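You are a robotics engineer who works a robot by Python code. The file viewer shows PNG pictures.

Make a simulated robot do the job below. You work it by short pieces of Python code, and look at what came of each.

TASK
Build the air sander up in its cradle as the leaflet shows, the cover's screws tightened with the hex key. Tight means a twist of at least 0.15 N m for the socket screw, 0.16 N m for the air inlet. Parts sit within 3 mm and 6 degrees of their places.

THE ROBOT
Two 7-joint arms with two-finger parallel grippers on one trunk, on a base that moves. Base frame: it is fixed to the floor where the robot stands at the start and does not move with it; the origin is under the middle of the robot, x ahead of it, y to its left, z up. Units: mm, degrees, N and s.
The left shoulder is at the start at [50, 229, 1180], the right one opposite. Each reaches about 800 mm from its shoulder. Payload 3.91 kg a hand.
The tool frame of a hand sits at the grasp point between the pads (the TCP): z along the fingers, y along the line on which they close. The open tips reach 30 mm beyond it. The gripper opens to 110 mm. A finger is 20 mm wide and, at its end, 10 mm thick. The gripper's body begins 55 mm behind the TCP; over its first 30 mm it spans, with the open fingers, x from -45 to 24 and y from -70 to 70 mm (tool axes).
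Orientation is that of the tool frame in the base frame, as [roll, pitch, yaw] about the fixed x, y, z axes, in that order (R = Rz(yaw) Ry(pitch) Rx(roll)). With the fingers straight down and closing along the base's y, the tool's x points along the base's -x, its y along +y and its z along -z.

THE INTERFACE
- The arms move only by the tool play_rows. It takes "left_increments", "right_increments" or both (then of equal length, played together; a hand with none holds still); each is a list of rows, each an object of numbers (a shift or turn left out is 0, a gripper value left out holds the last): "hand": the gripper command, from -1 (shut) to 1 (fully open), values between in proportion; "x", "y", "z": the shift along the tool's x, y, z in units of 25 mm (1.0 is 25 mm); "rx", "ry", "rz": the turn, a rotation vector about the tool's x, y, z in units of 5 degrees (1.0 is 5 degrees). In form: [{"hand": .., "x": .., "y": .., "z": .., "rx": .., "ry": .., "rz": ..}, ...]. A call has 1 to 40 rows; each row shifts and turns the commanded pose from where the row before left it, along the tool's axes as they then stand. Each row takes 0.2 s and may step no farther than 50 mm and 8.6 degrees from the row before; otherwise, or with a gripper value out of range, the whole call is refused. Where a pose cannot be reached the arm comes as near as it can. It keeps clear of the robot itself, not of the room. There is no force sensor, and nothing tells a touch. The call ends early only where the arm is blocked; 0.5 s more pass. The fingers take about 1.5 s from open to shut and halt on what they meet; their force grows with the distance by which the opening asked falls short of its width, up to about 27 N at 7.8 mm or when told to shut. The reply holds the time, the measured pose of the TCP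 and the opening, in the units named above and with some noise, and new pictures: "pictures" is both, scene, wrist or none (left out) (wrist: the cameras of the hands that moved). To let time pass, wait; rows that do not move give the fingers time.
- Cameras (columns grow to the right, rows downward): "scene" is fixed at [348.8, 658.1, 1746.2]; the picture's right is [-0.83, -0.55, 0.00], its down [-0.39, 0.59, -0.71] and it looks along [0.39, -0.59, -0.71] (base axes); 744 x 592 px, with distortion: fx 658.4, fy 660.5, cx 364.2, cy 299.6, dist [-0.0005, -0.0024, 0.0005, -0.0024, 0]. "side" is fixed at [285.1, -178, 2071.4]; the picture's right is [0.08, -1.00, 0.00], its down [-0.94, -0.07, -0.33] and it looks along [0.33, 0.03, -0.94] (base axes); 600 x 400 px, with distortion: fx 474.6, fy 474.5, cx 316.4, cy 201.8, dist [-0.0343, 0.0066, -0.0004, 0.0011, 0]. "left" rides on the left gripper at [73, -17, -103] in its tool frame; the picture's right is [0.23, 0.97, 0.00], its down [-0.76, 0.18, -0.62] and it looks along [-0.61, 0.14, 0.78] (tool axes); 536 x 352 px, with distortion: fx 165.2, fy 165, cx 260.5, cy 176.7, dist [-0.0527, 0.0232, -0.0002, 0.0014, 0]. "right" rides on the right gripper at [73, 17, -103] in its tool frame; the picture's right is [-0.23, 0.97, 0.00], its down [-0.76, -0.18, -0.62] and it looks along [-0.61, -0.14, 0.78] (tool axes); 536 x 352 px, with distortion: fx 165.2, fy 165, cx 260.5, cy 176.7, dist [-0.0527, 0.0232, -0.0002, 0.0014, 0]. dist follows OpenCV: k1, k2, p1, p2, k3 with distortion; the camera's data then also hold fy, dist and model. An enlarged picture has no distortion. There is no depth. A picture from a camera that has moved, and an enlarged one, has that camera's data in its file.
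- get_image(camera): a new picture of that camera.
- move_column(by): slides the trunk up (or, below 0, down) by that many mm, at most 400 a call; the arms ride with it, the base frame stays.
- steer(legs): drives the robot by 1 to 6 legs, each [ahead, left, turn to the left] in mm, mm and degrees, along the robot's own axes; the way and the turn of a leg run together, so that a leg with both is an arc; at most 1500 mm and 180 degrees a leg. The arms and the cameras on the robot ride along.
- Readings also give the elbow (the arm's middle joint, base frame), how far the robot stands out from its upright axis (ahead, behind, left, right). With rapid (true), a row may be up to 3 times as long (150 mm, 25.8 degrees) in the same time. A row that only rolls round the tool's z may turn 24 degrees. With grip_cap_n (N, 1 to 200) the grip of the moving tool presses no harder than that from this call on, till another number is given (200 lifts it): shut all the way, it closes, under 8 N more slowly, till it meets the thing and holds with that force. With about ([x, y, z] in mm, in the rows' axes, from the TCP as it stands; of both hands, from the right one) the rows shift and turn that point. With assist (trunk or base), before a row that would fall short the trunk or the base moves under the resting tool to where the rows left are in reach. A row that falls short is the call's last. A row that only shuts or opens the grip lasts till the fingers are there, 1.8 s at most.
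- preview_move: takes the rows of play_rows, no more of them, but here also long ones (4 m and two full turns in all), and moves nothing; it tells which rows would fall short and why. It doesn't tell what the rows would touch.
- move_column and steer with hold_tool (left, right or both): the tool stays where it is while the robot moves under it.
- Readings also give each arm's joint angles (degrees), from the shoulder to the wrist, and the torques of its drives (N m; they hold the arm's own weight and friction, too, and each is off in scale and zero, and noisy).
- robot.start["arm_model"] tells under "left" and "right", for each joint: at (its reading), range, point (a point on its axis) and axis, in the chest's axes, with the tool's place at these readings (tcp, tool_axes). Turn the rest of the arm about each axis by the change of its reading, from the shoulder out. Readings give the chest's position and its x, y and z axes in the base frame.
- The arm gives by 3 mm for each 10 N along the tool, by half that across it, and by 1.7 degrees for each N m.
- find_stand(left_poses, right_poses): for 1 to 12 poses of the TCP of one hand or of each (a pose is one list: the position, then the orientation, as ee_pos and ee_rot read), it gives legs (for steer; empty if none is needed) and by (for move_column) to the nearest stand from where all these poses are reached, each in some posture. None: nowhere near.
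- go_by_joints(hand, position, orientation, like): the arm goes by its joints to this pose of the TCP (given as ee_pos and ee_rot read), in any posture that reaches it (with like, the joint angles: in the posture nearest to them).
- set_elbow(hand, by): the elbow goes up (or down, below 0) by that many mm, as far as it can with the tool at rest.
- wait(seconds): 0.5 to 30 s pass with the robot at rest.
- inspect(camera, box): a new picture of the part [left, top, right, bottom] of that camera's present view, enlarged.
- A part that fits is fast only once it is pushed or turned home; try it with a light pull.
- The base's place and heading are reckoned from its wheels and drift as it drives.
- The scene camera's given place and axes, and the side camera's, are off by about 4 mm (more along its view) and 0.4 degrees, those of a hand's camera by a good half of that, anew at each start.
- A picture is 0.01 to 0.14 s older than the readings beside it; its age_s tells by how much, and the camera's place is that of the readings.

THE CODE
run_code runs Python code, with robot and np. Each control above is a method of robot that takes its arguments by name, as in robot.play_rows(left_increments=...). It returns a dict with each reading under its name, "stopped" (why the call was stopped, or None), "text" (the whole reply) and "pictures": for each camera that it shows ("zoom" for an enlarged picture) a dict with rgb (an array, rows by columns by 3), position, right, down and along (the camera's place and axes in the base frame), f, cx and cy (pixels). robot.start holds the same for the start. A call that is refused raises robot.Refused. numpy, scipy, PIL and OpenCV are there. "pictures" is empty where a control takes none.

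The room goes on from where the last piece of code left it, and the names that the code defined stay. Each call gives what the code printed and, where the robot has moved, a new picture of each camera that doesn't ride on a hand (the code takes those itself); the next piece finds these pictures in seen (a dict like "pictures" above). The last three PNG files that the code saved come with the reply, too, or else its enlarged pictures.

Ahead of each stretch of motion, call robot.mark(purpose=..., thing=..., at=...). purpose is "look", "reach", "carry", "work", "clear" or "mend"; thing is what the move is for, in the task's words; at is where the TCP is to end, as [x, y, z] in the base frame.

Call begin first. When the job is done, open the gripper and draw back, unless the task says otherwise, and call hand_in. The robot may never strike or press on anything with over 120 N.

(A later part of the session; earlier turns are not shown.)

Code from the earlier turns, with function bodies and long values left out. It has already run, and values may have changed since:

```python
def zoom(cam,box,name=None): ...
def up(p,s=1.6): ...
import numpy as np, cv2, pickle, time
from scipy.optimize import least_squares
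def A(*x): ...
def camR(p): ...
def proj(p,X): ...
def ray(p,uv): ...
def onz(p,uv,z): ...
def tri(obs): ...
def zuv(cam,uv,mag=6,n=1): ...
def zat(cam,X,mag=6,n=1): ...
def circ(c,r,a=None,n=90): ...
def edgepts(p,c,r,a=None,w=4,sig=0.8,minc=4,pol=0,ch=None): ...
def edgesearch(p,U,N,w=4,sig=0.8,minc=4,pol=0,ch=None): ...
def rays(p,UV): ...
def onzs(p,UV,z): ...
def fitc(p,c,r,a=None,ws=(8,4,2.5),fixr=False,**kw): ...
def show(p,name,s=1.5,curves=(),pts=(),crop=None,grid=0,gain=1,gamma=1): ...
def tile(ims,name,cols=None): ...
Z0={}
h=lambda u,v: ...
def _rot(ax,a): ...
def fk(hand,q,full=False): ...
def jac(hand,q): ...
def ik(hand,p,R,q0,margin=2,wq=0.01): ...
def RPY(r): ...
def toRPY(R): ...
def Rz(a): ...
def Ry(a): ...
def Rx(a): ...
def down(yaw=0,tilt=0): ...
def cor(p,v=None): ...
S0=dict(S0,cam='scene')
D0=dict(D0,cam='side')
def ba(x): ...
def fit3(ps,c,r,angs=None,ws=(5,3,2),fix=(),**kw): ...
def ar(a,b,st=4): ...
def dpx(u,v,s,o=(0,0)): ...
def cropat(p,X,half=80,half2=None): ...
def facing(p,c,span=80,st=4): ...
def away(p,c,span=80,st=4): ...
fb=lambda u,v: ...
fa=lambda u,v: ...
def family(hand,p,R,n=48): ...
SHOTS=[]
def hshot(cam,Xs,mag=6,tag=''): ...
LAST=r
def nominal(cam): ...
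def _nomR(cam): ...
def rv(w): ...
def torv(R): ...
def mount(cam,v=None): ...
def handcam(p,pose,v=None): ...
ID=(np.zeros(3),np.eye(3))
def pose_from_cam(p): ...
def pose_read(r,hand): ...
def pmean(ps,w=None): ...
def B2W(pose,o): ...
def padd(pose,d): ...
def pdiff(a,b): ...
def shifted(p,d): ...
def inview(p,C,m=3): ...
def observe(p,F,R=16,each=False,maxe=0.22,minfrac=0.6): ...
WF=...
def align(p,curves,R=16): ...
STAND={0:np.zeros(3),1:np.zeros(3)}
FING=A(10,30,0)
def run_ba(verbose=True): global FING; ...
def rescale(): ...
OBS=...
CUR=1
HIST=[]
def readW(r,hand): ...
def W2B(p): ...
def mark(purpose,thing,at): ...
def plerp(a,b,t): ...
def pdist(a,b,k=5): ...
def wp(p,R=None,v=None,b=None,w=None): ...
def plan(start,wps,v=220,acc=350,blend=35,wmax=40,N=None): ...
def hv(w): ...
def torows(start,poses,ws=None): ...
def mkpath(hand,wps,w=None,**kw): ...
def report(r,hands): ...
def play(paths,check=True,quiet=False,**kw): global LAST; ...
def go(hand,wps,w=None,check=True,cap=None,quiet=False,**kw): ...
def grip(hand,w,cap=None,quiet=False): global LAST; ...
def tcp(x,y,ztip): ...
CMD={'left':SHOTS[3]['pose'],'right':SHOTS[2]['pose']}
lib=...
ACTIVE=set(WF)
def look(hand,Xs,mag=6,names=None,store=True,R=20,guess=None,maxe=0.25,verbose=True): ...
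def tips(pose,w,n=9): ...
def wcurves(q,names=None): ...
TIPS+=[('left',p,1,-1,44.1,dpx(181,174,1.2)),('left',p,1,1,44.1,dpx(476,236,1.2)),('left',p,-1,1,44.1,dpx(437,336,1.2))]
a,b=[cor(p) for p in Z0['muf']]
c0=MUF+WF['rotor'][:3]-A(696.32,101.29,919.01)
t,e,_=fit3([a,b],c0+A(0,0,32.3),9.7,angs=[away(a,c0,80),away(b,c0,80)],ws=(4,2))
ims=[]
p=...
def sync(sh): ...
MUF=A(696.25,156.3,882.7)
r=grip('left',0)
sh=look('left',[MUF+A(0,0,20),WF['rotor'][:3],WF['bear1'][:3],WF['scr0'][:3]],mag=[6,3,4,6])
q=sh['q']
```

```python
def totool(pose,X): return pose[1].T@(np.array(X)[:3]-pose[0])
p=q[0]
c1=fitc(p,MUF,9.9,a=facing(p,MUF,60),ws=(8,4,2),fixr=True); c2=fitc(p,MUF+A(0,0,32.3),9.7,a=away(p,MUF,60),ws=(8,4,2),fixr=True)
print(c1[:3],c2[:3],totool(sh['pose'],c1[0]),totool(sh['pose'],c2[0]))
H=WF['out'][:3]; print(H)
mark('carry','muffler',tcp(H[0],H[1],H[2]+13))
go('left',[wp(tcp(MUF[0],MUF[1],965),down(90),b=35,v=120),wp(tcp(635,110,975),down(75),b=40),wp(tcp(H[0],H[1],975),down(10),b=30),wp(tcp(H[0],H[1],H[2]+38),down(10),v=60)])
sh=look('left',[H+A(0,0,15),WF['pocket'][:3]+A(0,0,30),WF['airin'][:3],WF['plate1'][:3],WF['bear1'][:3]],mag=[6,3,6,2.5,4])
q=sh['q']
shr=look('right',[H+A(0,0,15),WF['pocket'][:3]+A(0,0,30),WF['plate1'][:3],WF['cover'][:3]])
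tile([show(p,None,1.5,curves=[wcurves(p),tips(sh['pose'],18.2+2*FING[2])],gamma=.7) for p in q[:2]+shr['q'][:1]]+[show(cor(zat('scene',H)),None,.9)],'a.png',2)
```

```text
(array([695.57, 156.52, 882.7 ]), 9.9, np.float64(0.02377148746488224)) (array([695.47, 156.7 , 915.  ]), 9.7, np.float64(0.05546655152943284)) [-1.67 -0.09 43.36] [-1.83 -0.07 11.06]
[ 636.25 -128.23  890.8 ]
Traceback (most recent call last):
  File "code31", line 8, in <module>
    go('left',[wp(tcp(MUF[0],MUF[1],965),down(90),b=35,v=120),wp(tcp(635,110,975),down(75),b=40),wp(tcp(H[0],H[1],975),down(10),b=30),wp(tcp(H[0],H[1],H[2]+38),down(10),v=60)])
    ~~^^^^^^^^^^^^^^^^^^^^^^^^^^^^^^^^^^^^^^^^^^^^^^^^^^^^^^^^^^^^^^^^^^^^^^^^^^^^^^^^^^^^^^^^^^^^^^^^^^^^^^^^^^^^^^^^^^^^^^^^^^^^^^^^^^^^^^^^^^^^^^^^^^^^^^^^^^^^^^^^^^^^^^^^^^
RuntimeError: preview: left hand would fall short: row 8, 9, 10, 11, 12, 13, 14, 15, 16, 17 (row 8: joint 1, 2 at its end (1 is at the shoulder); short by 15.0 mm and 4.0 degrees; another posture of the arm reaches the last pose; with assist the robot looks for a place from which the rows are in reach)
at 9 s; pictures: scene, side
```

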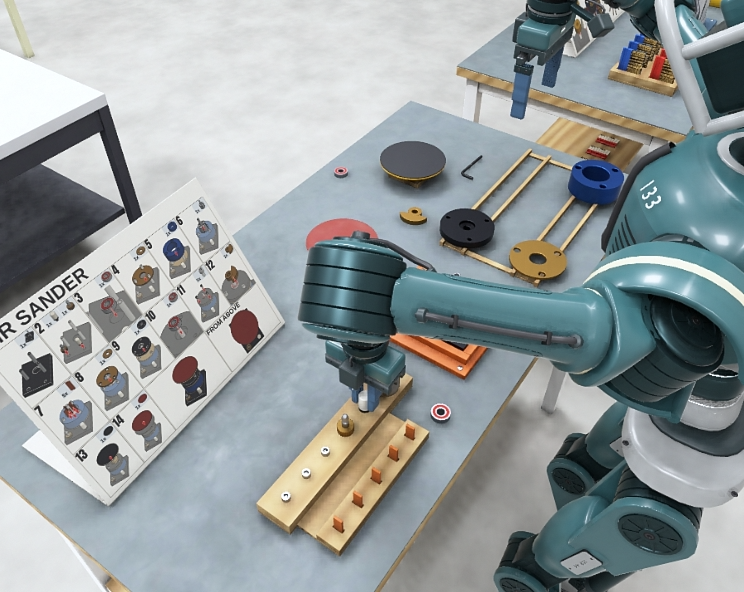

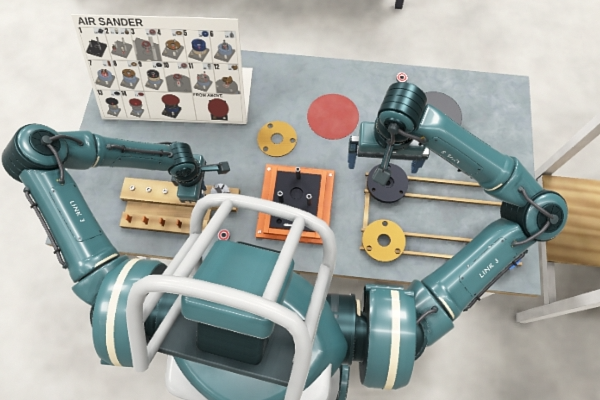

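```python
def chest():
    return A(*LAST['chest position']),np.array(LAST['chest axes']).T
def tochest(pose):
    c,C=chest(); o=STAND[CUR]; return C.T@(W2B(pose[0])-c),C.T@Rz(-o[2])@pose[1]
def fam(hand,pose,n=24):
    for ph,q,E,m in family(hand,*tochest(pose),n): print('  ',ph,q.round().astype(int),'elbow',(E+chest()[0]).round().astype(int),'margin',m[:6].min().round())
print(LAST['text'])
for nm,pose in {'lift':(tcp(MUF[0],MUF[1],965),down(90)),'out':(tcp(H[0],H[1],930),down(10)),'vane':(tcp(613,250,893),down(0)),'ctr':(tcp(719,-94,940),down(0))}.items():
    print(nm); fam('left',pose)
```

```text
time: 9.4
left_ee_pos: [694.6, 152.0, 926.2]
left_ee_rot: [-179.9, 0.0, -90.1]
left_width: 18.2
left_joint angles: [-66.2, 143.4, 30.2, 112.8, 93.3, -42.0, 154.6]
left_joint torques: [11.14, 0.98, 3.05, 0.05, 0.06, 0.0, 0.08]
left_elbow: [586.6, 324.8, 1339.3]
right_ee_pos: [660.8, -283.1, 1251.4]
right_ee_rot: [-179.9, 0.0, 179.8]
right_width: 109.9
right_joint angles: [103.3, 48.9, -67.9, 113.3, -67.5, 115.1, -108.8]
right_joint torques: [12.17, -2.94, 4.09, -2.75, 0.14, 0.28, -0.08]
right_elbow: [553.3, -530.9, 1307.7]
left joints allow a turn about the tool's z of: [320.0, -20.0]
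trunk travel left (down, up): [-470.0, 33.0]
robot x, y, heading: [293.5, -81.2, -0.2]
stands out: [452.0, 295.0, 478.0, 519.0]
chest position: [296.6, -80.3, 1251.7]
chest axes: [[1.0, -0.003, 0.0], [0.003, 1.0, 0.0], [0.0, 0.0, 1.0]]
lift
   60.0 [  41   47  -42  117   64 -109  141] elbow [ 501  367 1094] margin 6.0
   60.0 [  41   47  -42  117 -116  109  -39] elbow [ 501  367 1094] margin 6.0
   75.0 [ 57  55 -63 117  73 -97 146] elbow [ 512  392 1153] margin 18.0
   75.0 [  57   55  -63  117 -107   97  -34] elbow [ 512  392 1153] margin 18.0
   90.0 [ 79  58 -90 117  81 -85 149] elbow [ 524  401 1217] margin 27.0
   90.0 [ 79  58 -90 117 -99  85 -31] elbow [ 524  401 1217] margin 27.0
   105.0 [ 101   55 -117  117   88  -72  151] elbow [ 537  393 1280] margin 27.0
   105.0 [ 101   55 -117  117  -92   72  -29] elbow [ 537  393 1280] margin 27.0
   120.0 [ 117   48 -137  117   96  -59  150] elbow [ 548  368 1339] margin 10.0
   120.0 [ 117   48 -137  117  -84   59  -30] elbow [ 548  368 1339] margin 10.0
   120.0 [-63 132  43 117  96 -59 150] elbow [ 548  368 1339] margin 3.0
   120.0 [-63 132  43 117 -84  59 -30] elbow [ 548  368 1339] margin 3.0
   135.0 [-53 143  28 117 105 -46 147] elbow [ 559  329 1390] margin 4.0
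   135.0 [-53 143  28 117 -75  46 -33] elbow [ 559  329 1390] margin 4.0
out
   45.0 [  47    3  -67  103   48 -113   92] elbow [ 578  146 1044] margin 2.0
   45.0 [  47    3  -67  103 -132  113  -88] elbow [ 578  146 1044] margin 2.0
   60.0 [  58    6  -78  103   60 -104   99] elbow [ 611  164 1090] margin 11.0
   60.0 [  58    6  -78  103 -120  104  -81] elbow [ 611  164 1090] margin 11.0
   75.0 [ 69   8 -89 103  70 -93 104] elbow [ 637  171 1142] margin 22.0
   75.0 [  69    8  -89  103 -110   93  -76] elbow [ 637  171 1142] margin 22.0
   90.0 [  81    7 -100  103   79  -81  107] elbow [ 652  166 1199] margin 30.0
   90.0 [  81    7 -100  103 -101   81  -73] elbow [ 652  166 1199] margin 30.0
   105.0 [  92    4 -111  103   87  -70  109] elbow [ 657  151 1256] margin 27.0
   105.0 [  92    4 -111  103  -93   70  -71] elbow [ 657  151 1256] margin 27.0
   120.0 [ 102   -1 -121  103   97  -58  108] elbow [ 651  125 1308] margin 22.0
   120.0 [ 102   -1 -121  103  -83   58  -72] elbow [ 651  125 1308] margin 22.0
   135.0 [ 112   -8 -129  103  108  -46  105] elbow [ 634   92 1354] margin 15.0
   135.0 [ 112   -8 -129  103  -72   46  -75] elbow [ 634   92 1354] margin 15.0
   150.0 [ 120  -16 -137  103  123  -35   97] elbow [ 608   52 1388] margin 7.0
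   150.0 [ 120  -16 -137  103  -57   35  -83] elbow [ 608   52 1388] margin 7.0
vane
   -135.0 [ 111  -19  145  126  -79  -40 -101] elbow [ 629   57 1344] margin 2.0
   -135.0 [111 -19 145 126 101  40  79] elbow [ 629   57 1344] margin 2.0
   45.0 [  -5   39    1  126   43 -112   23] elbow [ 345  346 1012] margin 3.0
   45.0 [  -5   39    1  126 -137  112 -157] elbow [ 345  346 1012] margin 3.0
   60.0 [  -4   53   -7  126   53 -102   32] elbow [ 352  393 1061] margin 13.0
   60.0 [  -4   53   -7  126 -127  102 -148] elbow [ 352  393 1061] margin 13.0
   75.0 [  2  65 -19 126  60 -91  40] elbow [ 369  428 1117] margin 18.0
   75.0 [   2   65  -19  126 -120   91 -140] elbow [ 369  428 1117] margin 18.0
   90.0 [ 24  77 -48 126  66 -79  46] elbow [ 394  447 1178] margin 18.0
   90.0 [  24   77  -48  126 -114   79 -134] elbow [ 394  447 1178] margin 18.0
   105.0 [  87   79 -117  126   71  -66   51] elbow [ 425  449 1239] margin 18.0
   105.0 [  87   79 -117  126 -109   66 -129] elbow [ 425  449 1239] margin 18.0
   120.0 [-60 111  24 126  75 -53  56] elbow [ 460  434 1296] margin 6.0
   120.0 [ -60  111   24  126 -105   53 -124] elbow [ 460  434 1296] margin 6.0
   135.0 [-52 124  10 126  79 -40  60] elbow [ 498  404 1344] margin 14.0
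   135.0 [ -52  124   10  126 -101   40 -120] elbow [ 498  404 1344] margin 14.0
   150.0 [-50 137   1 126  82 -27  64] elbow [ 534  360 1382] margin 10.0
   150.0 [ -50  137    1  126  -98   27 -116] elbow [ 534  360 1382] margin 10.0
ctr
   45.0 [  50    5  -59   92   48 -112   67] elbow [ 592  160 1062] margin 3.0
   45.0 [  50    5  -59   92 -132  112 -113] elbow [ 592  160 1062] margin 3.0
   60.0 [  60   10  -71   92   60 -103   74] elbow [ 618  183 1104] margin 12.0
   60.0 [  60   10  -71   92 -120  103 -106] elbow [ 618  183 1104] margin 12.0
   75.0 [ 71  12 -84  92  71 -93  78] elbow [ 637  195 1152] margin 22.0
   75.0 [  71   12  -84   92 -109   93 -102] elbow [ 637  195 1152] margin 22.0
   90.0 [ 82  12 -97  92  81 -82  81] elbow [ 650  194 1204] margin 33.0
   90.0 [ 82  12 -97  92 -99  82 -99] elbow [ 650  194 1204] margin 33.0
   105.0 [  92   10 -109   92   91  -71   82] elbow [ 655  183 1257] margin 33.0
   105.0 [  92   10 -109   92  -89   71  -98] elbow [ 655  183 1257] margin 33.0
   120.0 [ 102    5 -121   92  102  -60   80] elbow [ 652  160 1305] margin 26.0
   120.0 [ 102    5 -121   92  -78   60 -100] elbow [ 652  160 1305] margin 26.0
   135.0 [ 110   -1 -132   92  115  -50   76] elbow [ 642  128 1347] margin 15.0
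   135.0 [ 110   -1 -132   92  -65   50 -104] elbow [ 642  128 1347] margin 15.0
   150.0 [ 118   -9 -142   92  131  -41   67] elbow [ 624   89 1379] margin 5.0
   150.0 [ 118   -9 -142   92  -49   41 -113] elbow [ 624   89 1379] margin 5.0
at 9 s; pictures: none, as the robot has not moved
```

```python
def fromchest(p):
    c,C=chest(); return B2W((C@p+c,np.eye(3)),STAND[CUR])[0]
def simj(hand,q0,q1,n=9):
    for t in np.linspace(0,1,n):
        q=np.array(q0)*(1-t)+np.array(q1)*t; p,R,P,_=fk(hand,q,True)
        print('  ',fromchest(p).round(),'z',R[:,2].round(2),'wrist',fromchest(P[5]).round(),'elbow',fromchest(P[3]).round())
pose0=(tcp(MUF[0],MUF[1],1000),down(90)); q0,e=ik('left',*tochest(pose0),np.array(LAST['left_joint angles'])); print(q0,e)
pose1=(tcp(H[0],H[1]+20,1000),down(10)); q1,e=ik('left',*tochest(pose1),A(92,4,-111,103,87,-70,109)); print(q1,e)
simj('left',q0,q1)
print('leaflet top',tri([(cor(S0),(196,177)),(cor(D0),(238,19))]),'foot',onz(cor(D0),(246,124),859),onz(cor(D0),(102,119),859))
ps,_=mkpath('left',[wp(*pose0)]); print(robot.preview_move(left_increments=torows(CMD['left'],ps))['text'])
```

```text
[-50.79 137.21  34.02 118.02 105.61 -55.06 146.17] 0.0010740273633474062
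[  99.13    9.47 -104.33  108.93   94.57  -75.05  107.64] 0.0003832104344063933
   [ 696.  156. 1030.] z [ 0.  0. -1.] wrist [ 696.  156. 1220.] elbow [ 542.  352. 1387.]
   [ 698.  267. 1058.] z [ 0.09 -0.02 -1.  ] wrist [ 681.  270. 1247.] elbow [ 453.  412. 1382.]
   [ 677.  313. 1045.] z [ 0.14 -0.15 -0.98] wrist [ 651.  342. 1231.] elbow [ 387.  449. 1326.]
   [ 672.  283. 1010.] z [ 0.15 -0.36 -0.92] wrist [ 643.  352. 1184.] elbow [ 369.  460. 1244.]
   [686. 193. 990.] z [ 0.09 -0.56 -0.82] wrist [ 668.  300. 1146.] elbow [ 405.  443. 1167.]
   [ 695.   75. 1002.] z [-0.04 -0.66 -0.75] wrist [ 703.  201. 1144.] elbow [ 481.  402. 1128.]
   [ 677.  -32. 1027.] z [-0.19 -0.59 -0.78] wrist [ 713.   80. 1176.] elbow [ 568.  341. 1141.]
   [ 645.  -98. 1038.] z [-0.2  -0.35 -0.91] wrist [ 684.  -31. 1211.] elbow [ 634.  265. 1205.]
   [ 636. -108. 1030.] z [ 0. -0. -1.] wrist [ 636. -108. 1220.] elbow [ 655.  182. 1296.]
leaflet top (array([1078.48,   74.12, 1123.79]), array([0.08, 0.08])) foot [931.68  71.59 859.  ] [917.34 492.9  859.  ]
every row is in reach
at 9 s; pictures: scene, side
```

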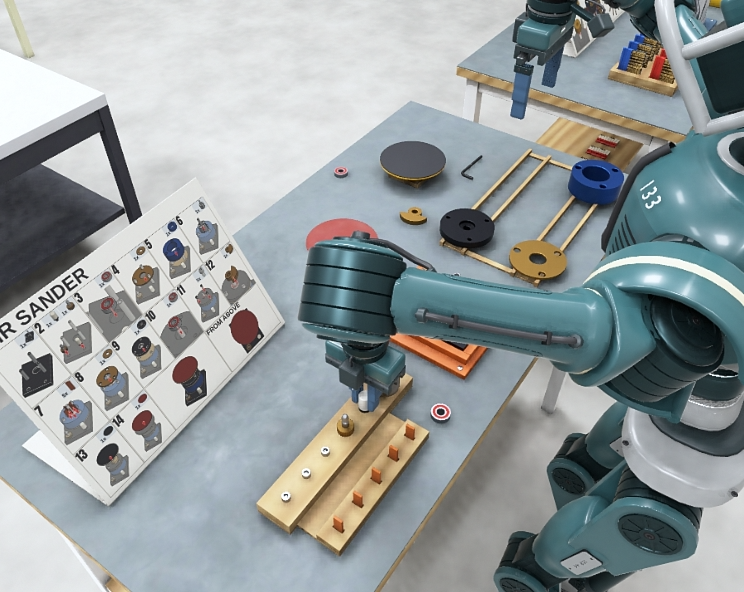

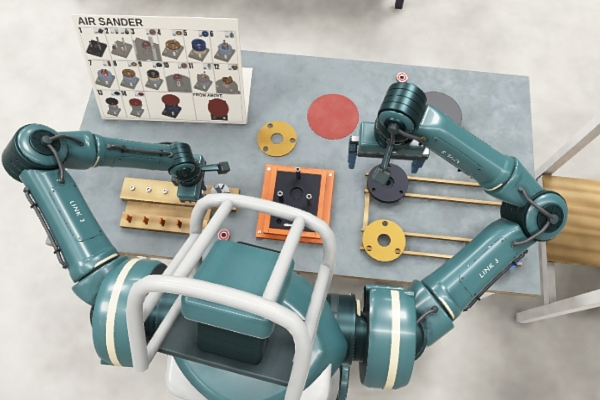

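```python
def byjoints(hand,pose,like):
    global LAST
    o=STAND[CUR]; r=robot.go_by_joints(hand=hand,position=W2B(pose[0]).tolist(),orientation=toRPY(Rz(-o[2])@pose[1]).tolist(),like=[float(v) for v in like])
    LAST=r; CMD[hand]=pose; HIST.append((hand,pose,r)); print(r['stopped']); report(r,[hand]); return r
pose0=(tcp(MUF[0],MUF[1],1065),down(90)); q0,e=ik('left',*tochest(pose0),np.array(LAST['left_joint angles']))
pose1=(tcp(H[0],-90,1055),down(10)); q1,e=ik('left',*tochest(pose1),A(99,12,-100,108,94,-85,107)); print(q1,e); simj('left',q0,q1)
mark('carry','muffler',tcp(H[0],H[1],H[2]+13))
go('left',[wp(tcp(MUF[0],MUF[1],920),down(90),v=80),wp(*pose0)])
byjoints('left',pose1,q1)
```

```text
[100.07  14.59 -95.1  111.93  98.13 -84.05 106.39] 0.00020427535027429036
   [ 696.  156. 1095.] z [ 0.  0. -1.] wrist [ 696.  156. 1285.] elbow [ 514.  363. 1406.]
   [ 694.  252. 1116.] z [ 0.08 -0.05 -1.  ] wrist [ 678.  263. 1306.] elbow [ 433.  416. 1387.]
   [ 677.  293. 1102.] z [ 0.13 -0.2  -0.97] wrist [ 652.  332. 1287.] elbow [ 378.  450. 1327.]
   [ 674.  272. 1072.] z [ 0.14 -0.4  -0.91] wrist [ 648.  347. 1244.] elbow [ 369.  460. 1248.]
   [ 688.  198. 1054.] z [ 0.08 -0.57 -0.82] wrist [ 673.  306. 1210.] elbow [ 408.  446. 1179.]
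   [ 695.   97. 1062.] z [-0.05 -0.64 -0.77] wrist [ 705.  219. 1207.] elbow [ 481.  410. 1145.]
   [ 681.   -1. 1082.] z [-0.18 -0.56 -0.81] wrist [ 715.  106. 1235.] elbow [ 563.  355. 1159.]
   [ 652.  -68. 1091.] z [-0.18 -0.33 -0.92] wrist [ 687.   -4. 1267.] elbow [ 626.  286. 1218.]
   [ 636.  -90. 1085.] z [ 0.  0. -1.] wrist [ 636.  -90. 1275.] elbow [ 650.  209. 1303.]
 left t=11.3 cmd [ 696.25  156.3  1095.  ] read-cmd [-2.49 -0.76 -0.2   0.   -0.1   0.17] w=18.2 q=[-42, 135, 37, 118, 114, -64, 143] tq=[10.04, 3.47, 4.01, -2.17, 0.11, -0.06, 0.03]
Traceback (most recent call last):
  File "code34", line 10, in <module>
    byjoints('left',pose1,q1)
    ~~~~~~~~^^^^^^^^^^^^^^^^^
  File "code34", line 4, in byjoints
    o=STAND[CUR]; r=robot.go_by_joints(hand=hand,position=W2B(pose[0]).tolist(),orientation=toRPY(Rz(-o[2])@pose[1]).tolist(),like=[float(v) for v in like])
                    ~~~~~~~~~~~~~~~~~~^^^^^^^^^^^^^^^^^^^^^^^^^^^^^^^^^^^^^^^^^^^^^^^^^^^^^^^^^^^^^^^^^^^^^^^^^^^^^^^^^^^^^^^^^^^^^^^^^^^^^^^^^^^^^^^^^^^^^^
Refused: it found no way there; nothing moved
at 11 s; pictures: scene, side
```

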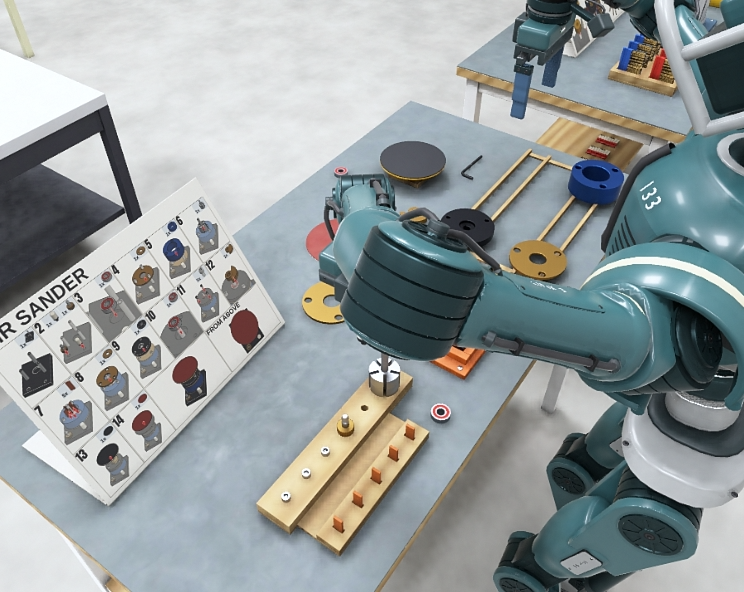

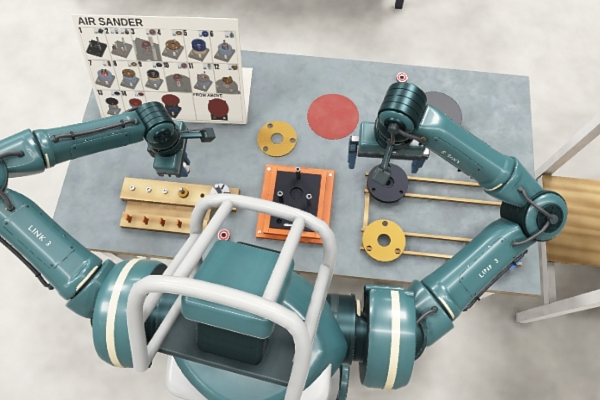

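```python
q0=np.array(LAST['left_joint angles']); res=[]
for x in (620,660,700):
  for y in (-60,0,60,120,180):
    for zt in (1030,1065):
      pose=(tcp(x,y,zt),down(20))
      for ph,q,E,m in family('left',*tochest(pose),24):
        if q[1]>90 or q[4]<0 or m[:6].min()<10: continue
        ts=np.linspace(0,1,13); P=np.array([fk('left',q0+(q-q0)*t)[0] for t in ts]); Ln=P[0]+ts[:,None]*(P[-1]-P[0])
        res.append((np.linalg.norm(P-Ln,axis=1).max().round(),(min(P[0,2],P[-1,2])-P[:,2].min()).round(),x,y,zt,ph,q.round()))
res.sort(key=lambda r:r[0])
for y in (-60,0,60,120,180):
    for r in [r for r in res if r[3]==y and r[1]<45][:3]: print(r)
```

```text
(np.float64(153.0), np.float64(0.0), 620, -60, 1065, np.float64(150.0), array([ 142.,    3., -131.,  119.,  136.,  -45.,   96.]))
(np.float64(154.0), np.float64(0.0), 620, -60, 1030, np.float64(150.0), array([ 137.,    0., -133.,  119.,  130.,  -41.,  100.]))
(np.float64(162.0), np.float64(0.0), 660, -60, 1065, np.float64(150.0), array([ 139.,    3., -134.,  111.,  138.,  -48.,   89.]))
(np.float64(150.0), np.float64(0.0), 620, 0, 1065, np.float64(135.0), array([ 136.,   20., -128.,  126.,  120.,  -54.,  101.]))
(np.float64(152.0), np.float64(0.0), 620, 0, 1030, np.float64(135.0), array([ 131.,   18., -130.,  127.,  113.,  -50.,  106.]))
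(np.float64(159.0), np.float64(2.0), 620, 0, 1065, np.float64(120.0), array([ 123.,   27., -116.,  126.,  110.,  -66.,  108.]))
(np.float64(148.0), np.float64(5.0), 620, 60, 1065, np.float64(120.0), array([ 129.,   38., -124.,  131.,  109.,  -66.,  100.]))
(np.float64(151.0), np.float64(0.0), 620, 60, 1030, np.float64(120.0), array([ 124.,   37., -126.,  132.,  102.,  -62.,  103.]))
(np.float64(158.0), np.float64(13.0), 620, 60, 1065, np.float64(105.0), array([ 113.,   44., -107.,  131.,  102.,  -79.,  104.]))
(np.float64(151.0), np.float64(18.0), 660, 120, 1065, np.float64(120.0), array([ 134.,   45., -134.,  126.,  110.,  -66.,   84.]))
(np.float64(154.0), np.float64(7.0), 660, 120, 1030, np.float64(120.0), array([ 128.,   45., -135.,  126.,  104.,  -63.,   87.]))
(np.float64(162.0), np.float64(28.0), 700, 120, 1065, np.float64(120.0), array([ 130.,   43., -132.,  117.,  111.,  -68.,   79.]))
(np.float64(159.0), np.float64(10.0), 660, 180, 1030, np.float64(75.0), array([  60.,   63.,  -56.,  126.,   83., -104.,   79.]))
(np.float64(162.0), np.float64(19.0), 660, 180, 1065, np.float64(90.0), array([ 98.,  66., -91., 126.,  96., -93.,  79.]))
(np.float64(162.0), np.float64(24.0), 660, 180, 1065, np.float64(105.0), array([ 127.,   62., -125.,  126.,  102.,  -79.,   77.]))
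at 11 s; pictures: none, as the robot has not moved
```

```python
pose1=(tcp(625,0,1040),down(20)); q1,e=ik('left',*tochest(pose1),A(120,24,-118,126,106,-64,108)); print(q1,e); simj('left',q0,q1,7)
try: byjoints('left',pose1,q1)
except robot.Refused as ex: print(ex)
```

```text
[ 120.55   25.86 -118.51  125.64  105.89  -63.75  109.03] 6.475731926900794e-05
   [ 694.  157. 1095.] z [ 0. -0. -1.] wrist [ 694.  157. 1285.] elbow [ 513.  362. 1410.]
   [ 682.  265. 1117.] z [ 0.12 -0.11 -0.99] wrist [ 658.  286. 1305.] elbow [ 404.  426. 1384.]
   [ 668.  264. 1092.] z [ 0.19 -0.37 -0.91] wrist [ 631.  334. 1265.] elbow [ 359.  459. 1295.]
   [ 676.  169. 1077.] z [ 0.13 -0.61 -0.78] wrist [ 650.  286. 1224.] elbow [ 402.  455. 1210.]
   [ 664.   47. 1091.] z [-0.05 -0.67 -0.74] wrist [ 673.  175. 1231.] elbow [ 500.  417. 1193.]
   [ 626.  -25. 1090.] z [-0.16 -0.45 -0.88] wrist [ 656.   61. 1257.] elbow [ 586.  353. 1264.]
   [ 625.    0. 1070.] z [-0. -0. -1.] wrist [ 625.    0. 1260.] elbow [ 601.  271. 1388.]
it found no way there; nothing moved
at 11 s; pictures: scene, side
```

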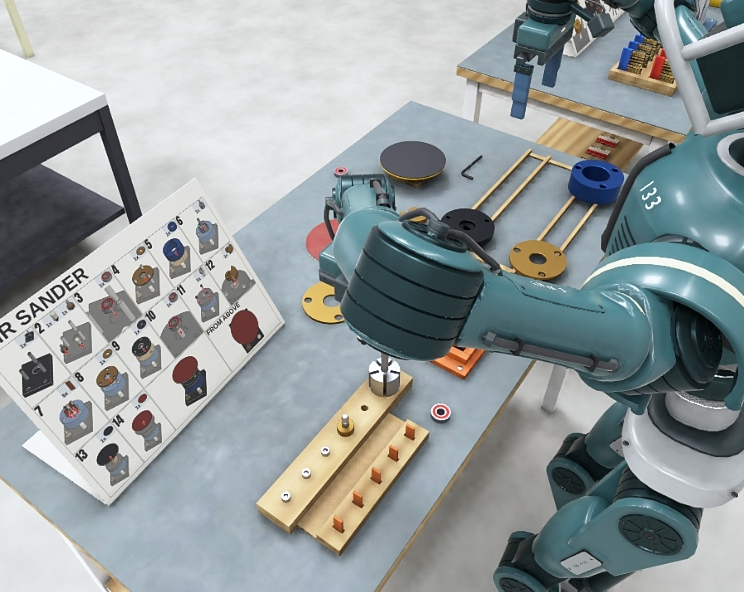

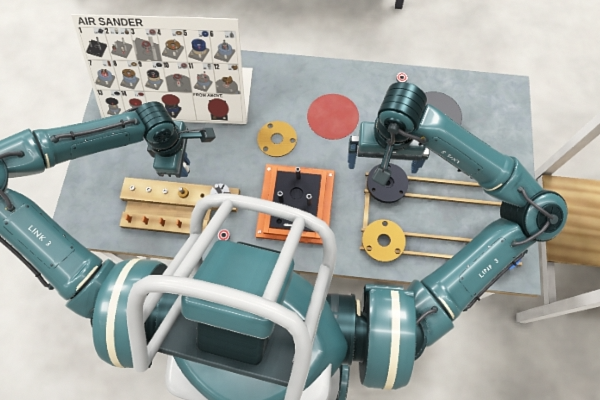

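```python
res=[]
for x in (600,640,680):
  for y in (-40,40,120,200,260,320):
    for zt in (1060,1100):
      pose=(tcp(x,y,zt),down(45))
      for ph,q,E,m in family('left',*tochest(pose),24):
        if q[1]>85 or q[4]<0 or m[:6].min()<5: continue
        ts=np.linspace(0,1,13); FK=[fk('left',q0+(q-q0)*t,True) for t in ts]; P=np.array([f[0] for f in FK]); Wr=np.array([f[2][5] for f in FK])
        dev=lambda P:np.linalg.norm(P-P[0]-ts[:,None]*(P[-1]-P[0]),axis=1).max().round()
        tilt=max(np.degrees(np.arccos(-f[1][2,2])) for f in FK)
        res.append((dev(P),dev(Wr),round(tilt),(min(P[0,2],P[-1,2])-P[:,2].min()).round(),x,y,zt,ph,q.round()))
cands=[]
for y in (-40,40,120,200,260,320):
    L=[r for r in res if r[5]==y and r[3]<40]
    cs={id(r):r for r in [min(L,key=lambda r:r[0]),min(L,key=lambda r:r[1]),min(L,key=lambda r:r[2])]}.values()
    cands+=list(cs)
for c in cands:
    print(np.array(c[:8]),c[8],end=' ')
    try: byjoints('left',(tcp(*c[4:7]),down(45)),c[8]); break
    except robot.Refused as ex: print(ex)
```

```text
[ 144.  243.   64.    0.  600.  -40. 1100.  150.] [ 148.    9. -129.  124.  139.  -49.  119.] it found no way there; nothing moved
[ 195.  235.   73.    0.  600.  -40. 1060.  165.] [ 153.   -4. -139.  125.  153.  -34.  107.] it found no way there; nothing moved
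[ 204.  269.   30.   33.  640.  -40. 1100.   75.] [  84.   21.  -70.  117.   93. -109.  140.] it found no way there; nothing moved
[ 134.  212.   59.    0.  600.   40. 1100.  150.] [ 156.   19. -141.  132.  138.  -47.  109.] it found no way there; nothing moved
[ 167.  203.   21.   33.  600.   40. 1060.   75.] [  76.   38.  -69.  134.   90. -106.  139.] it found no way there; nothing moved
[ 182.  220.   20.   38.  640.   40. 1060.   75.] [  77.   38.  -70.  126.   89. -106.  131.] it found no way there; nothing moved
[ 137.  191.   37.    0.  600.  120. 1100.  120.] [ 147.   49. -135.  137.  116.  -69.  113.] it found no way there; nothing moved
[ 147.  161.   12.   19.  600.  120. 1060.   75.] [  70.   56.  -61.  138.   92. -106.  125.] it found no way there; nothing moved
[ 122.  117.    4.    5.  600.  200. 1060.   75.] [  52.   72.  -41.  138.   92. -106.  106.] None
 left t=15.0 cmd [ 600.  200. 1090.] read-cmd [-0.04 -1.2   0.6  -0.21 -0.07 -0.03] w=18.2 q=[49, 72, -38, 138, 91, -107, 106] tq=[6.66, 3.94, 3.52, 0.44, -0.01, -0.09, 0.1]
at 15 s; pictures: scene, side
```

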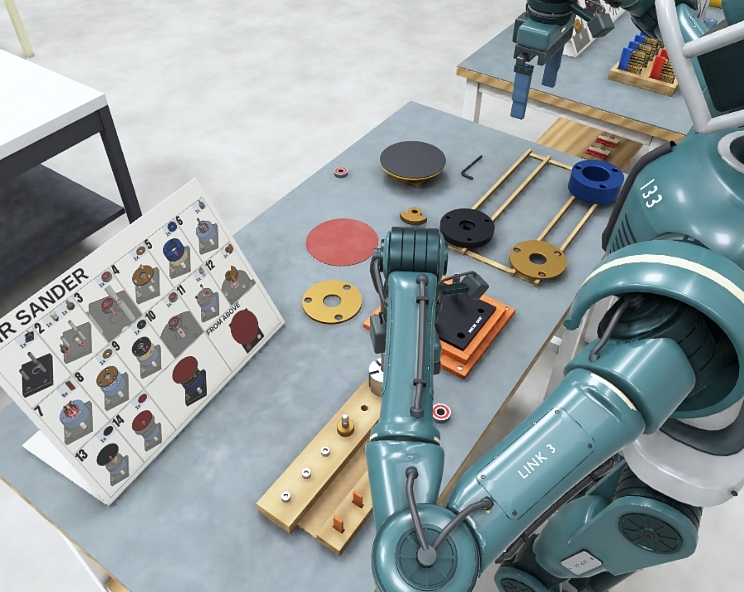

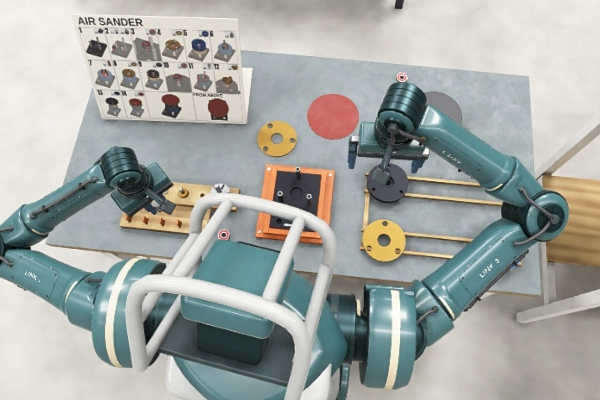

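```python
def at(R,pt,X,dz=0,**kw): return wp(np.array(X,float)[:3]+A(0,0,dz)-R@np.array(pt,float),R,**kw)
MT=A(-1.7,-0.09,43.4); Rm=down(10)
go('left',[at(Rm,MT,H,75,b=45),at(Rm,MT,H,24,v=70)])
sh=look('left',[H+A(0,0,15),WF['pocket'][:3]+A(0,0,30),WF['airin'][:3],WF['plate1'][:3],WF['bear1'][:3]],mag=[6,3,6,2.5,4])
q=sh['q']
shr=look('right',[H+A(0,0,15),WF['pocket'][:3]+A(0,0,30),WF['plate1'][:3],WF['cover'][:3]])
def held(pose,pt,r,n=30):
    a=np.linspace(0,2*np.pi,n,endpoint=False); return pose[0]+(np.array(pt)+r*np.stack([np.cos(a),np.sin(a),0*a],1))@pose[1].T
mc=np.vstack([held(sh['pose'],MT,9.9),held(sh['pose'],MT-A(0,0,32.3),9.7)])
tile([show(p,None,1.5,curves=[wcurves(p),tips(sh['pose'],18.2+2*FING[2]),mc],gamma=.7) for p in q[:2]+shr['q'][:1]]+[show(cor(zat('scene',H)),None,.9,curves=[mc])],'a.png',2)
```

```text
left t=18.0 cmd [ 634.56 -128.43  958.2 ] read-cmd [ 1.14  0.4   0.4  -0.1  -0.02 -0.03] w=18.2 q=[69, 8, -89, 103, 70, -93, 104] tq=[10.96, -1.57, 5.02, 2.1, 0.06, 0.03, 0.06]
 look left {'out': [0.1, -0.0], 'airin': [-0.3, -0.1], 'plate1h0': [-0.0, 0.0], 'bear1': [0.1, 0.1]} 
  seen-read [-0.28  0.05  0.27  0.05  0.02 -0.01] seen-cmd [ 0.34  0.62 -0.09  0.    0.01 -0.09]
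 look right {'pR': [-0.2, -0.7], 'pocket': [0.1, 0.5], 'pF': [-0.2, -0.0], 'plate1': [0.0, 0.1], 'plate1h0': [0.1, 0.1], 'plate1h1': [-0.1, -0.3], 'plate1i': [0.1, 0.1], 'plate1h2': [-0.1, -0.2], 'coverh1': [0.2, 0.2], 'coveri': [0.0, 0.2], 'coverh0': [-0.1, -0.1], 'coverh2': [0.1, 0.1], 'cover': [0.0, 0.1]} 
  seen-read [-0.17  0.35  0.41  0.02 -0.09  0.02] seen-cmd [-0.23  0.13  0.28 -0.02 -0.07  0.03]
at 18 s; pictures: scene, side, a.png
```

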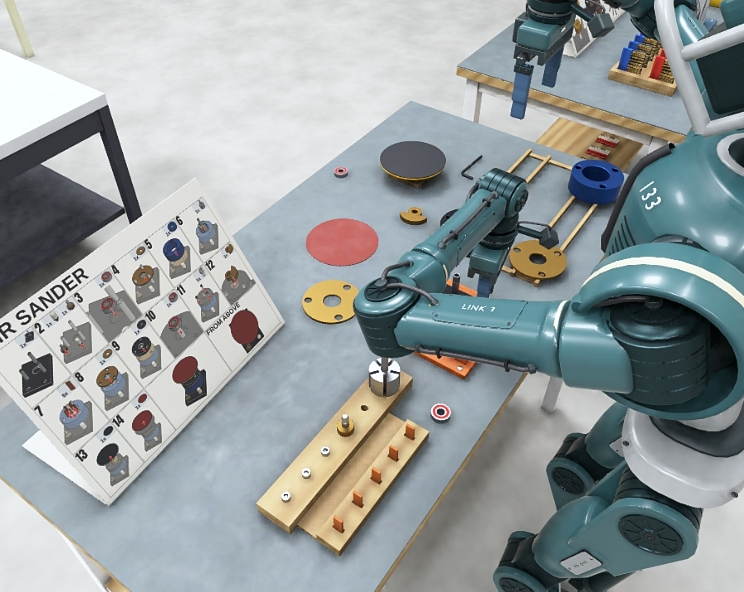

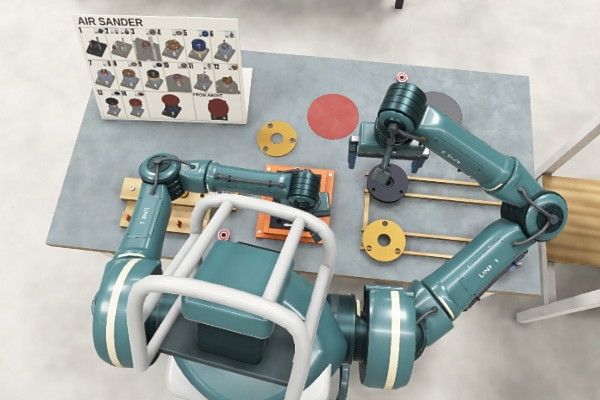

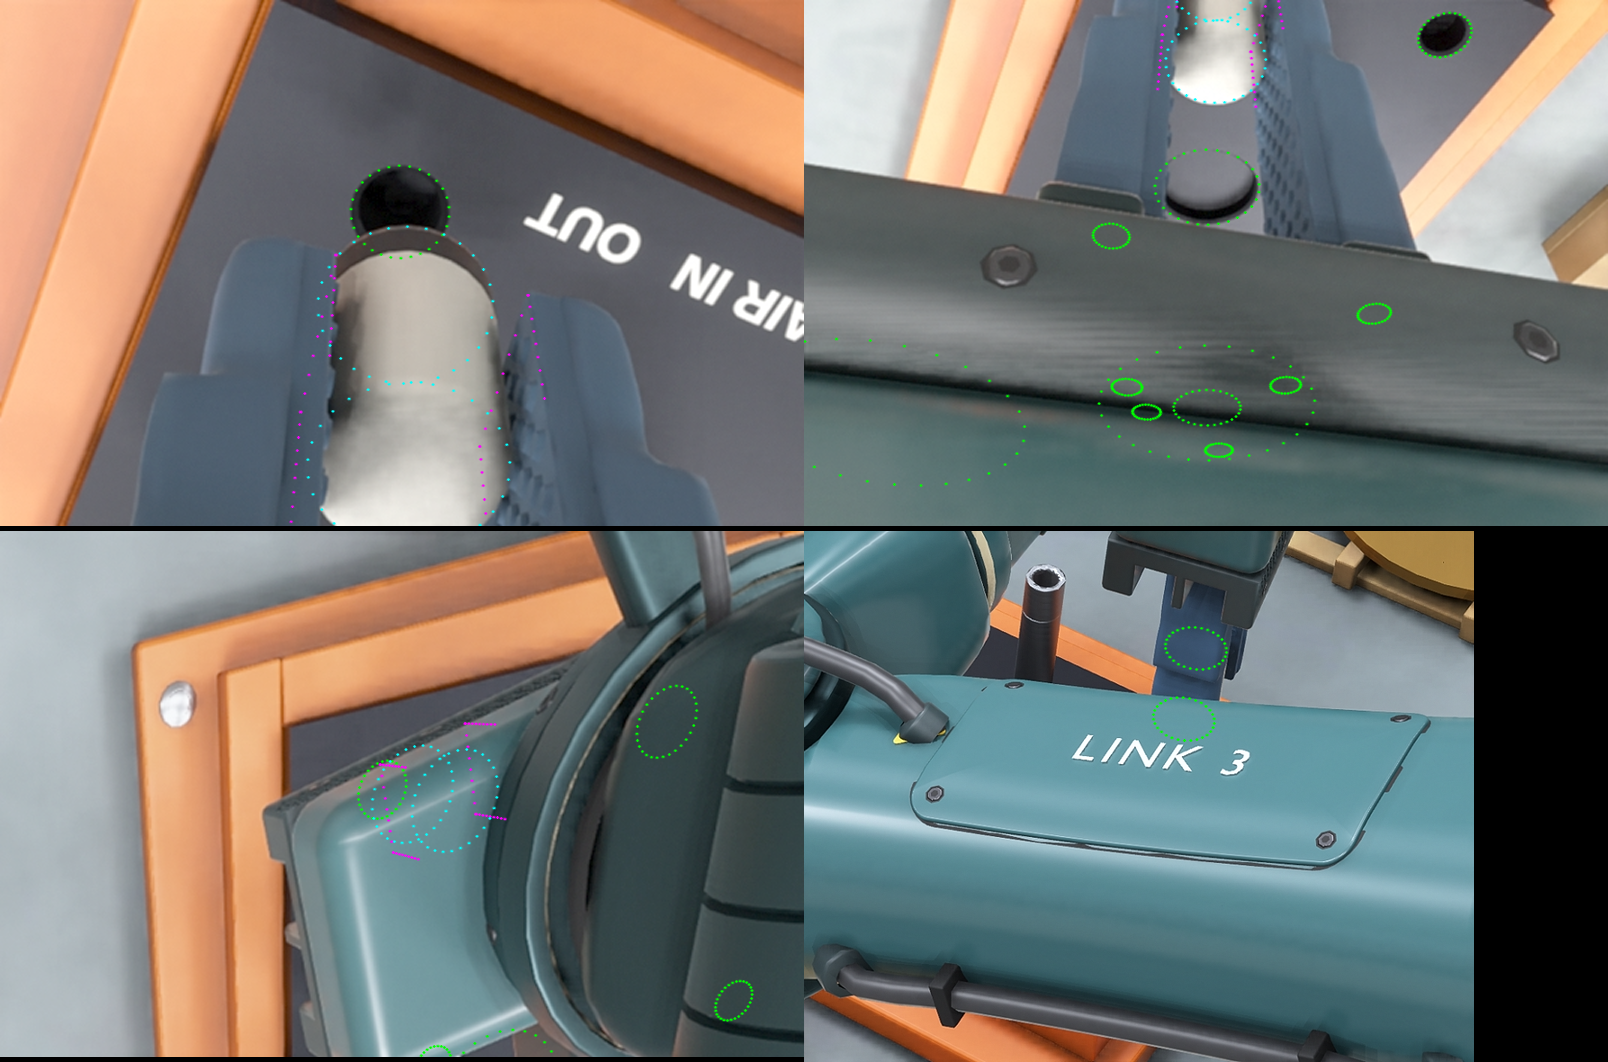

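```python
def err(sh): return pdiff(sh['pose'],sh['cmd'])
e=err(sh)[:3]; He=H-e
go('left',[at(Rm,MT,He,16,b=4),at(Rm,MT,He,3)],v=25)
sh=look('left',[H+A(0,0,10),WF['airin'][:3],WF['plate1'][:3],WF['bear1'][:3]],mag=[6,6,2.5,4],names=ACTIVE-{'out'})
mc=np.vstack([held(sh['pose'],MT,9.9),held(sh['pose'],MT-A(0,0,32.3),9.7)])
print(sh['pose'][0]+sh['pose'][1]@MT-H)
show(sh['q'][0],'a.png',1.5,curves=[wcurves(sh['q'][0]),mc],gamma=.7);
```

```text
left t=19.5 cmd [ 634.22 -129.06  937.29] read-cmd [ 0.69  0.12  0.51 -0.08 -0.12 -0.03] w=18.2 q=[68, 8, -91, 102, 67, -91, 104] tq=[10.44, -1.87, 4.95, 2.5, 0.13, 0.12, 0.02]
 look left {'airin': [-0.1, -0.1], 'plate1h0': [0.1, 0.0], 'bear1': [0.1, 0.1]} 
  seen-read [-0.27  0.23 -1.09  0.09  0.02  0.04] seen-cmd [ 0.14  0.54 -0.44  0.08 -0.1  -0.03]
[-0.13 -0.02  2.64]
at 19 s; pictures: scene, side, a.png
```

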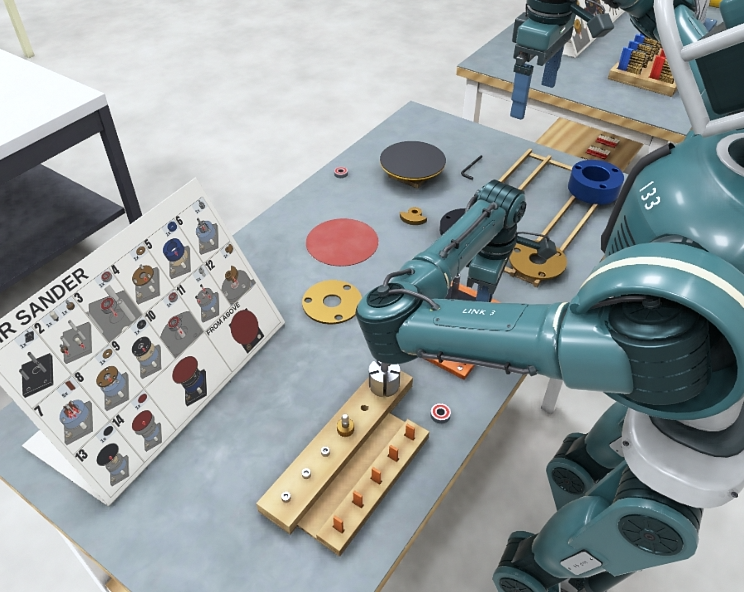

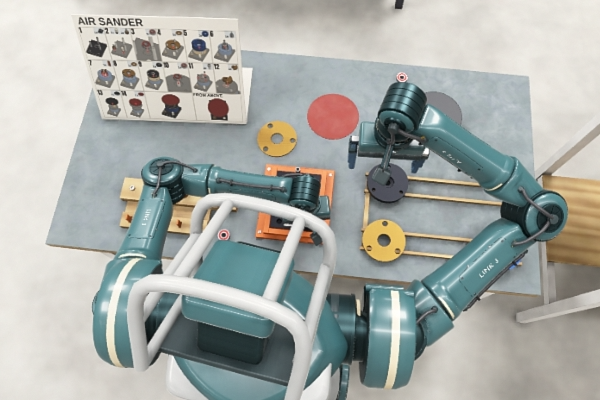

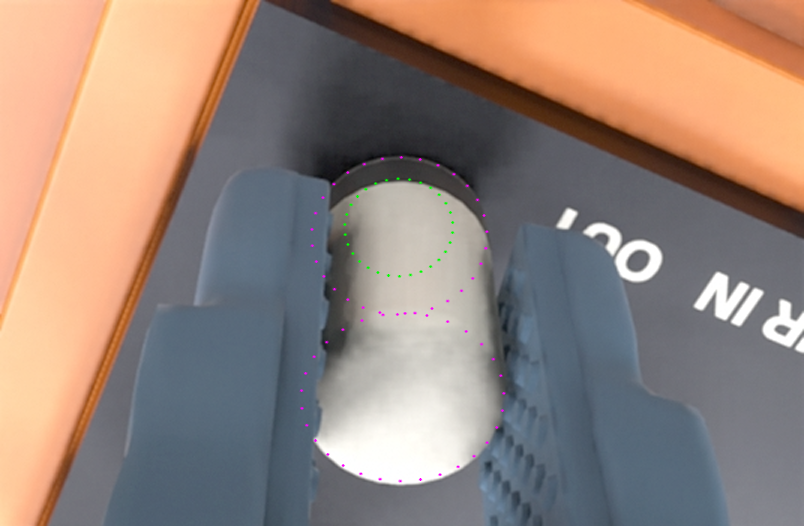

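```python
def force(hand,r,r0):
    """force on the tool (N, base axes) from the change of the drive torques"""
    J=jac(hand,r[hand+'_joint angles'])[:3]/1000; d=np.array(r[hand+'_joint torques'])-np.array(r0[hand+'_joint torques']); w=1/A(.35,.35,.2,.25,.07,.07,.05)
    return -np.linalg.lstsq(J.T*w[:,None],d*w,rcond=None)[0]
r0=LAST
mark('work','muffler',tcp(H[0],H[1],H[2]+13))
r=go('left',[at(Rm,MT,He,-5)],v=12); print('F',force('left',r,r0))
sh=look('left',[H+A(0,0,10),WF['airin'][:3],WF['plate1'][:3],WF['bear1'][:3]],mag=[6,6,2.5,4],names=ACTIVE-{'out'})
mc=np.vstack([held(sh['pose'],MT,9.9),held(sh['pose'],MT-A(0,0,32.3),9.7)])
print(sh['pose'][0]+sh['pose'][1]@MT-H)
show(sh['q'][0],'a.png',1.5,curves=[wcurves(sh['q'][0]),mc],gamma=.7);
```

```text
left t=20.5 cmd [ 634.22 -129.06  929.29] read-cmd [ 1.39  0.22  5.51  0.21 -0.06 -0.03] w=18.2 q=[67, 7, -91, 101, 67, -91, 104] tq=[7.15, -3.17, 2.33, 1.15, -0.26, 1.14, 0.08]
F [-1.36  5.74 12.8 ]
 look left {'airin': [-0.1, -0.0], 'plate1h0': [0.0, 0.0], 'bear1': [0.0, -0.0]} 
  seen-read [ 0.03 -0.52 -0.26  0.    0.01  0.06] seen-cmd [ 0.65  0.54  4.23  0.25 -0.03 -0.  ]
[ 0.33  0.1  -0.68]
at 21 s; pictures: scene, side, a.png
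```

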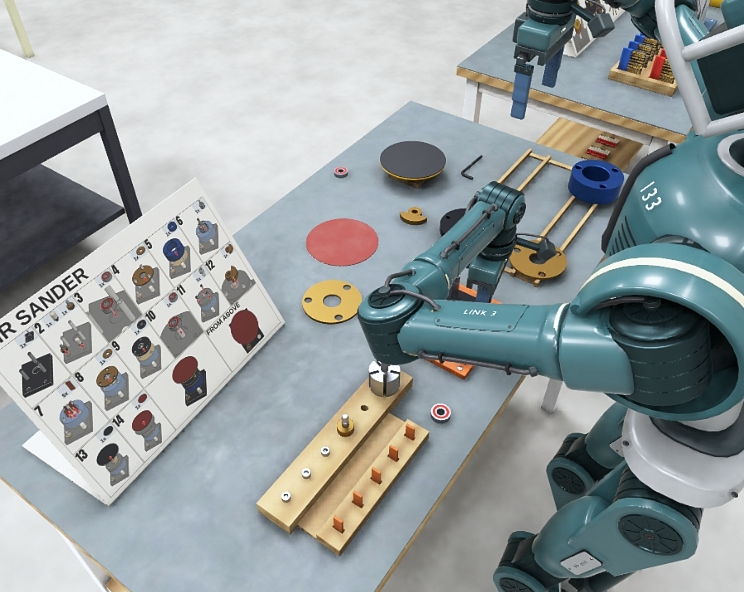

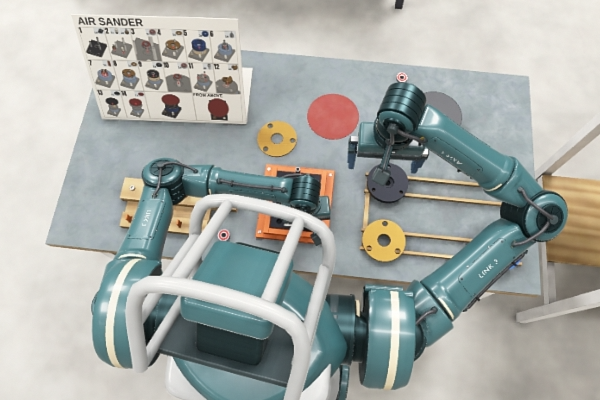

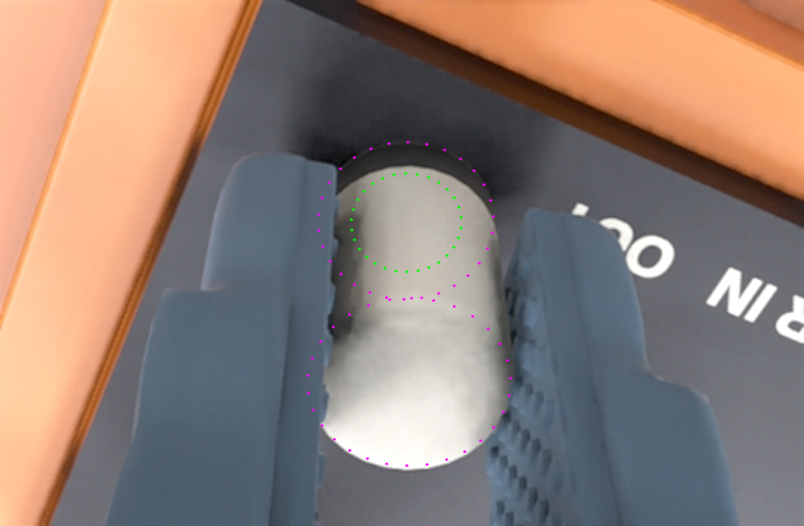

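```python
r=go('left',[at(Rm,MT,He,1.5)],v=12); print('F',force('left',r,r0))
sh=look('left',[H+A(0,0,10),WF['airin'][:3],WF['plate1'][:3],WF['bear1'][:3]],mag=[6,6,2.5,4],names=ACTIVE-{'out'})
print(sh['pose'][0]+sh['pose'][1]@MT-H)
p=sh['q'][0]; c2=fitc(p,H+A(0,0,32.3),9.7,a=away(p,H,50),ws=(8,4,2),fixr=True); print(c2[0]-H)
show(sh['q'][0],'a.png',1,curves=[circ(H,9.9,n=30),circ(H+A(0,0,32.3),9.7,n=30)],gamma=.7);
```

```text
left t=21.3 cmd [ 634.22 -129.06  935.79] read-cmd [ 1.49  0.32 -0.99  0.1   0.02 -0.03] w=18.2 q=[67, 8, -91, 101, 67, -91, 104] tq=[12.28, -2.18, 6.45, 3.42, 0.1, -0.22, 0.09]
F [ 0.03 -1.67 -6.5 ]
 look left {'airin': [-0.0, -0.1], 'plate1h0': [0.0, 0.0], 'bear1': [0.0, 0.1]} 
  seen-read [-0.44  0.08 -0.56  0.06  0.01  0.02] seen-cmd [ 0.73  0.63 -2.26  0.13  0.08 -0.  ]
[ 0.33  0.1  -0.68]
[ 0.25  0.01 32.3 ]
at 21 s; pictures: scene, side, a.png
```

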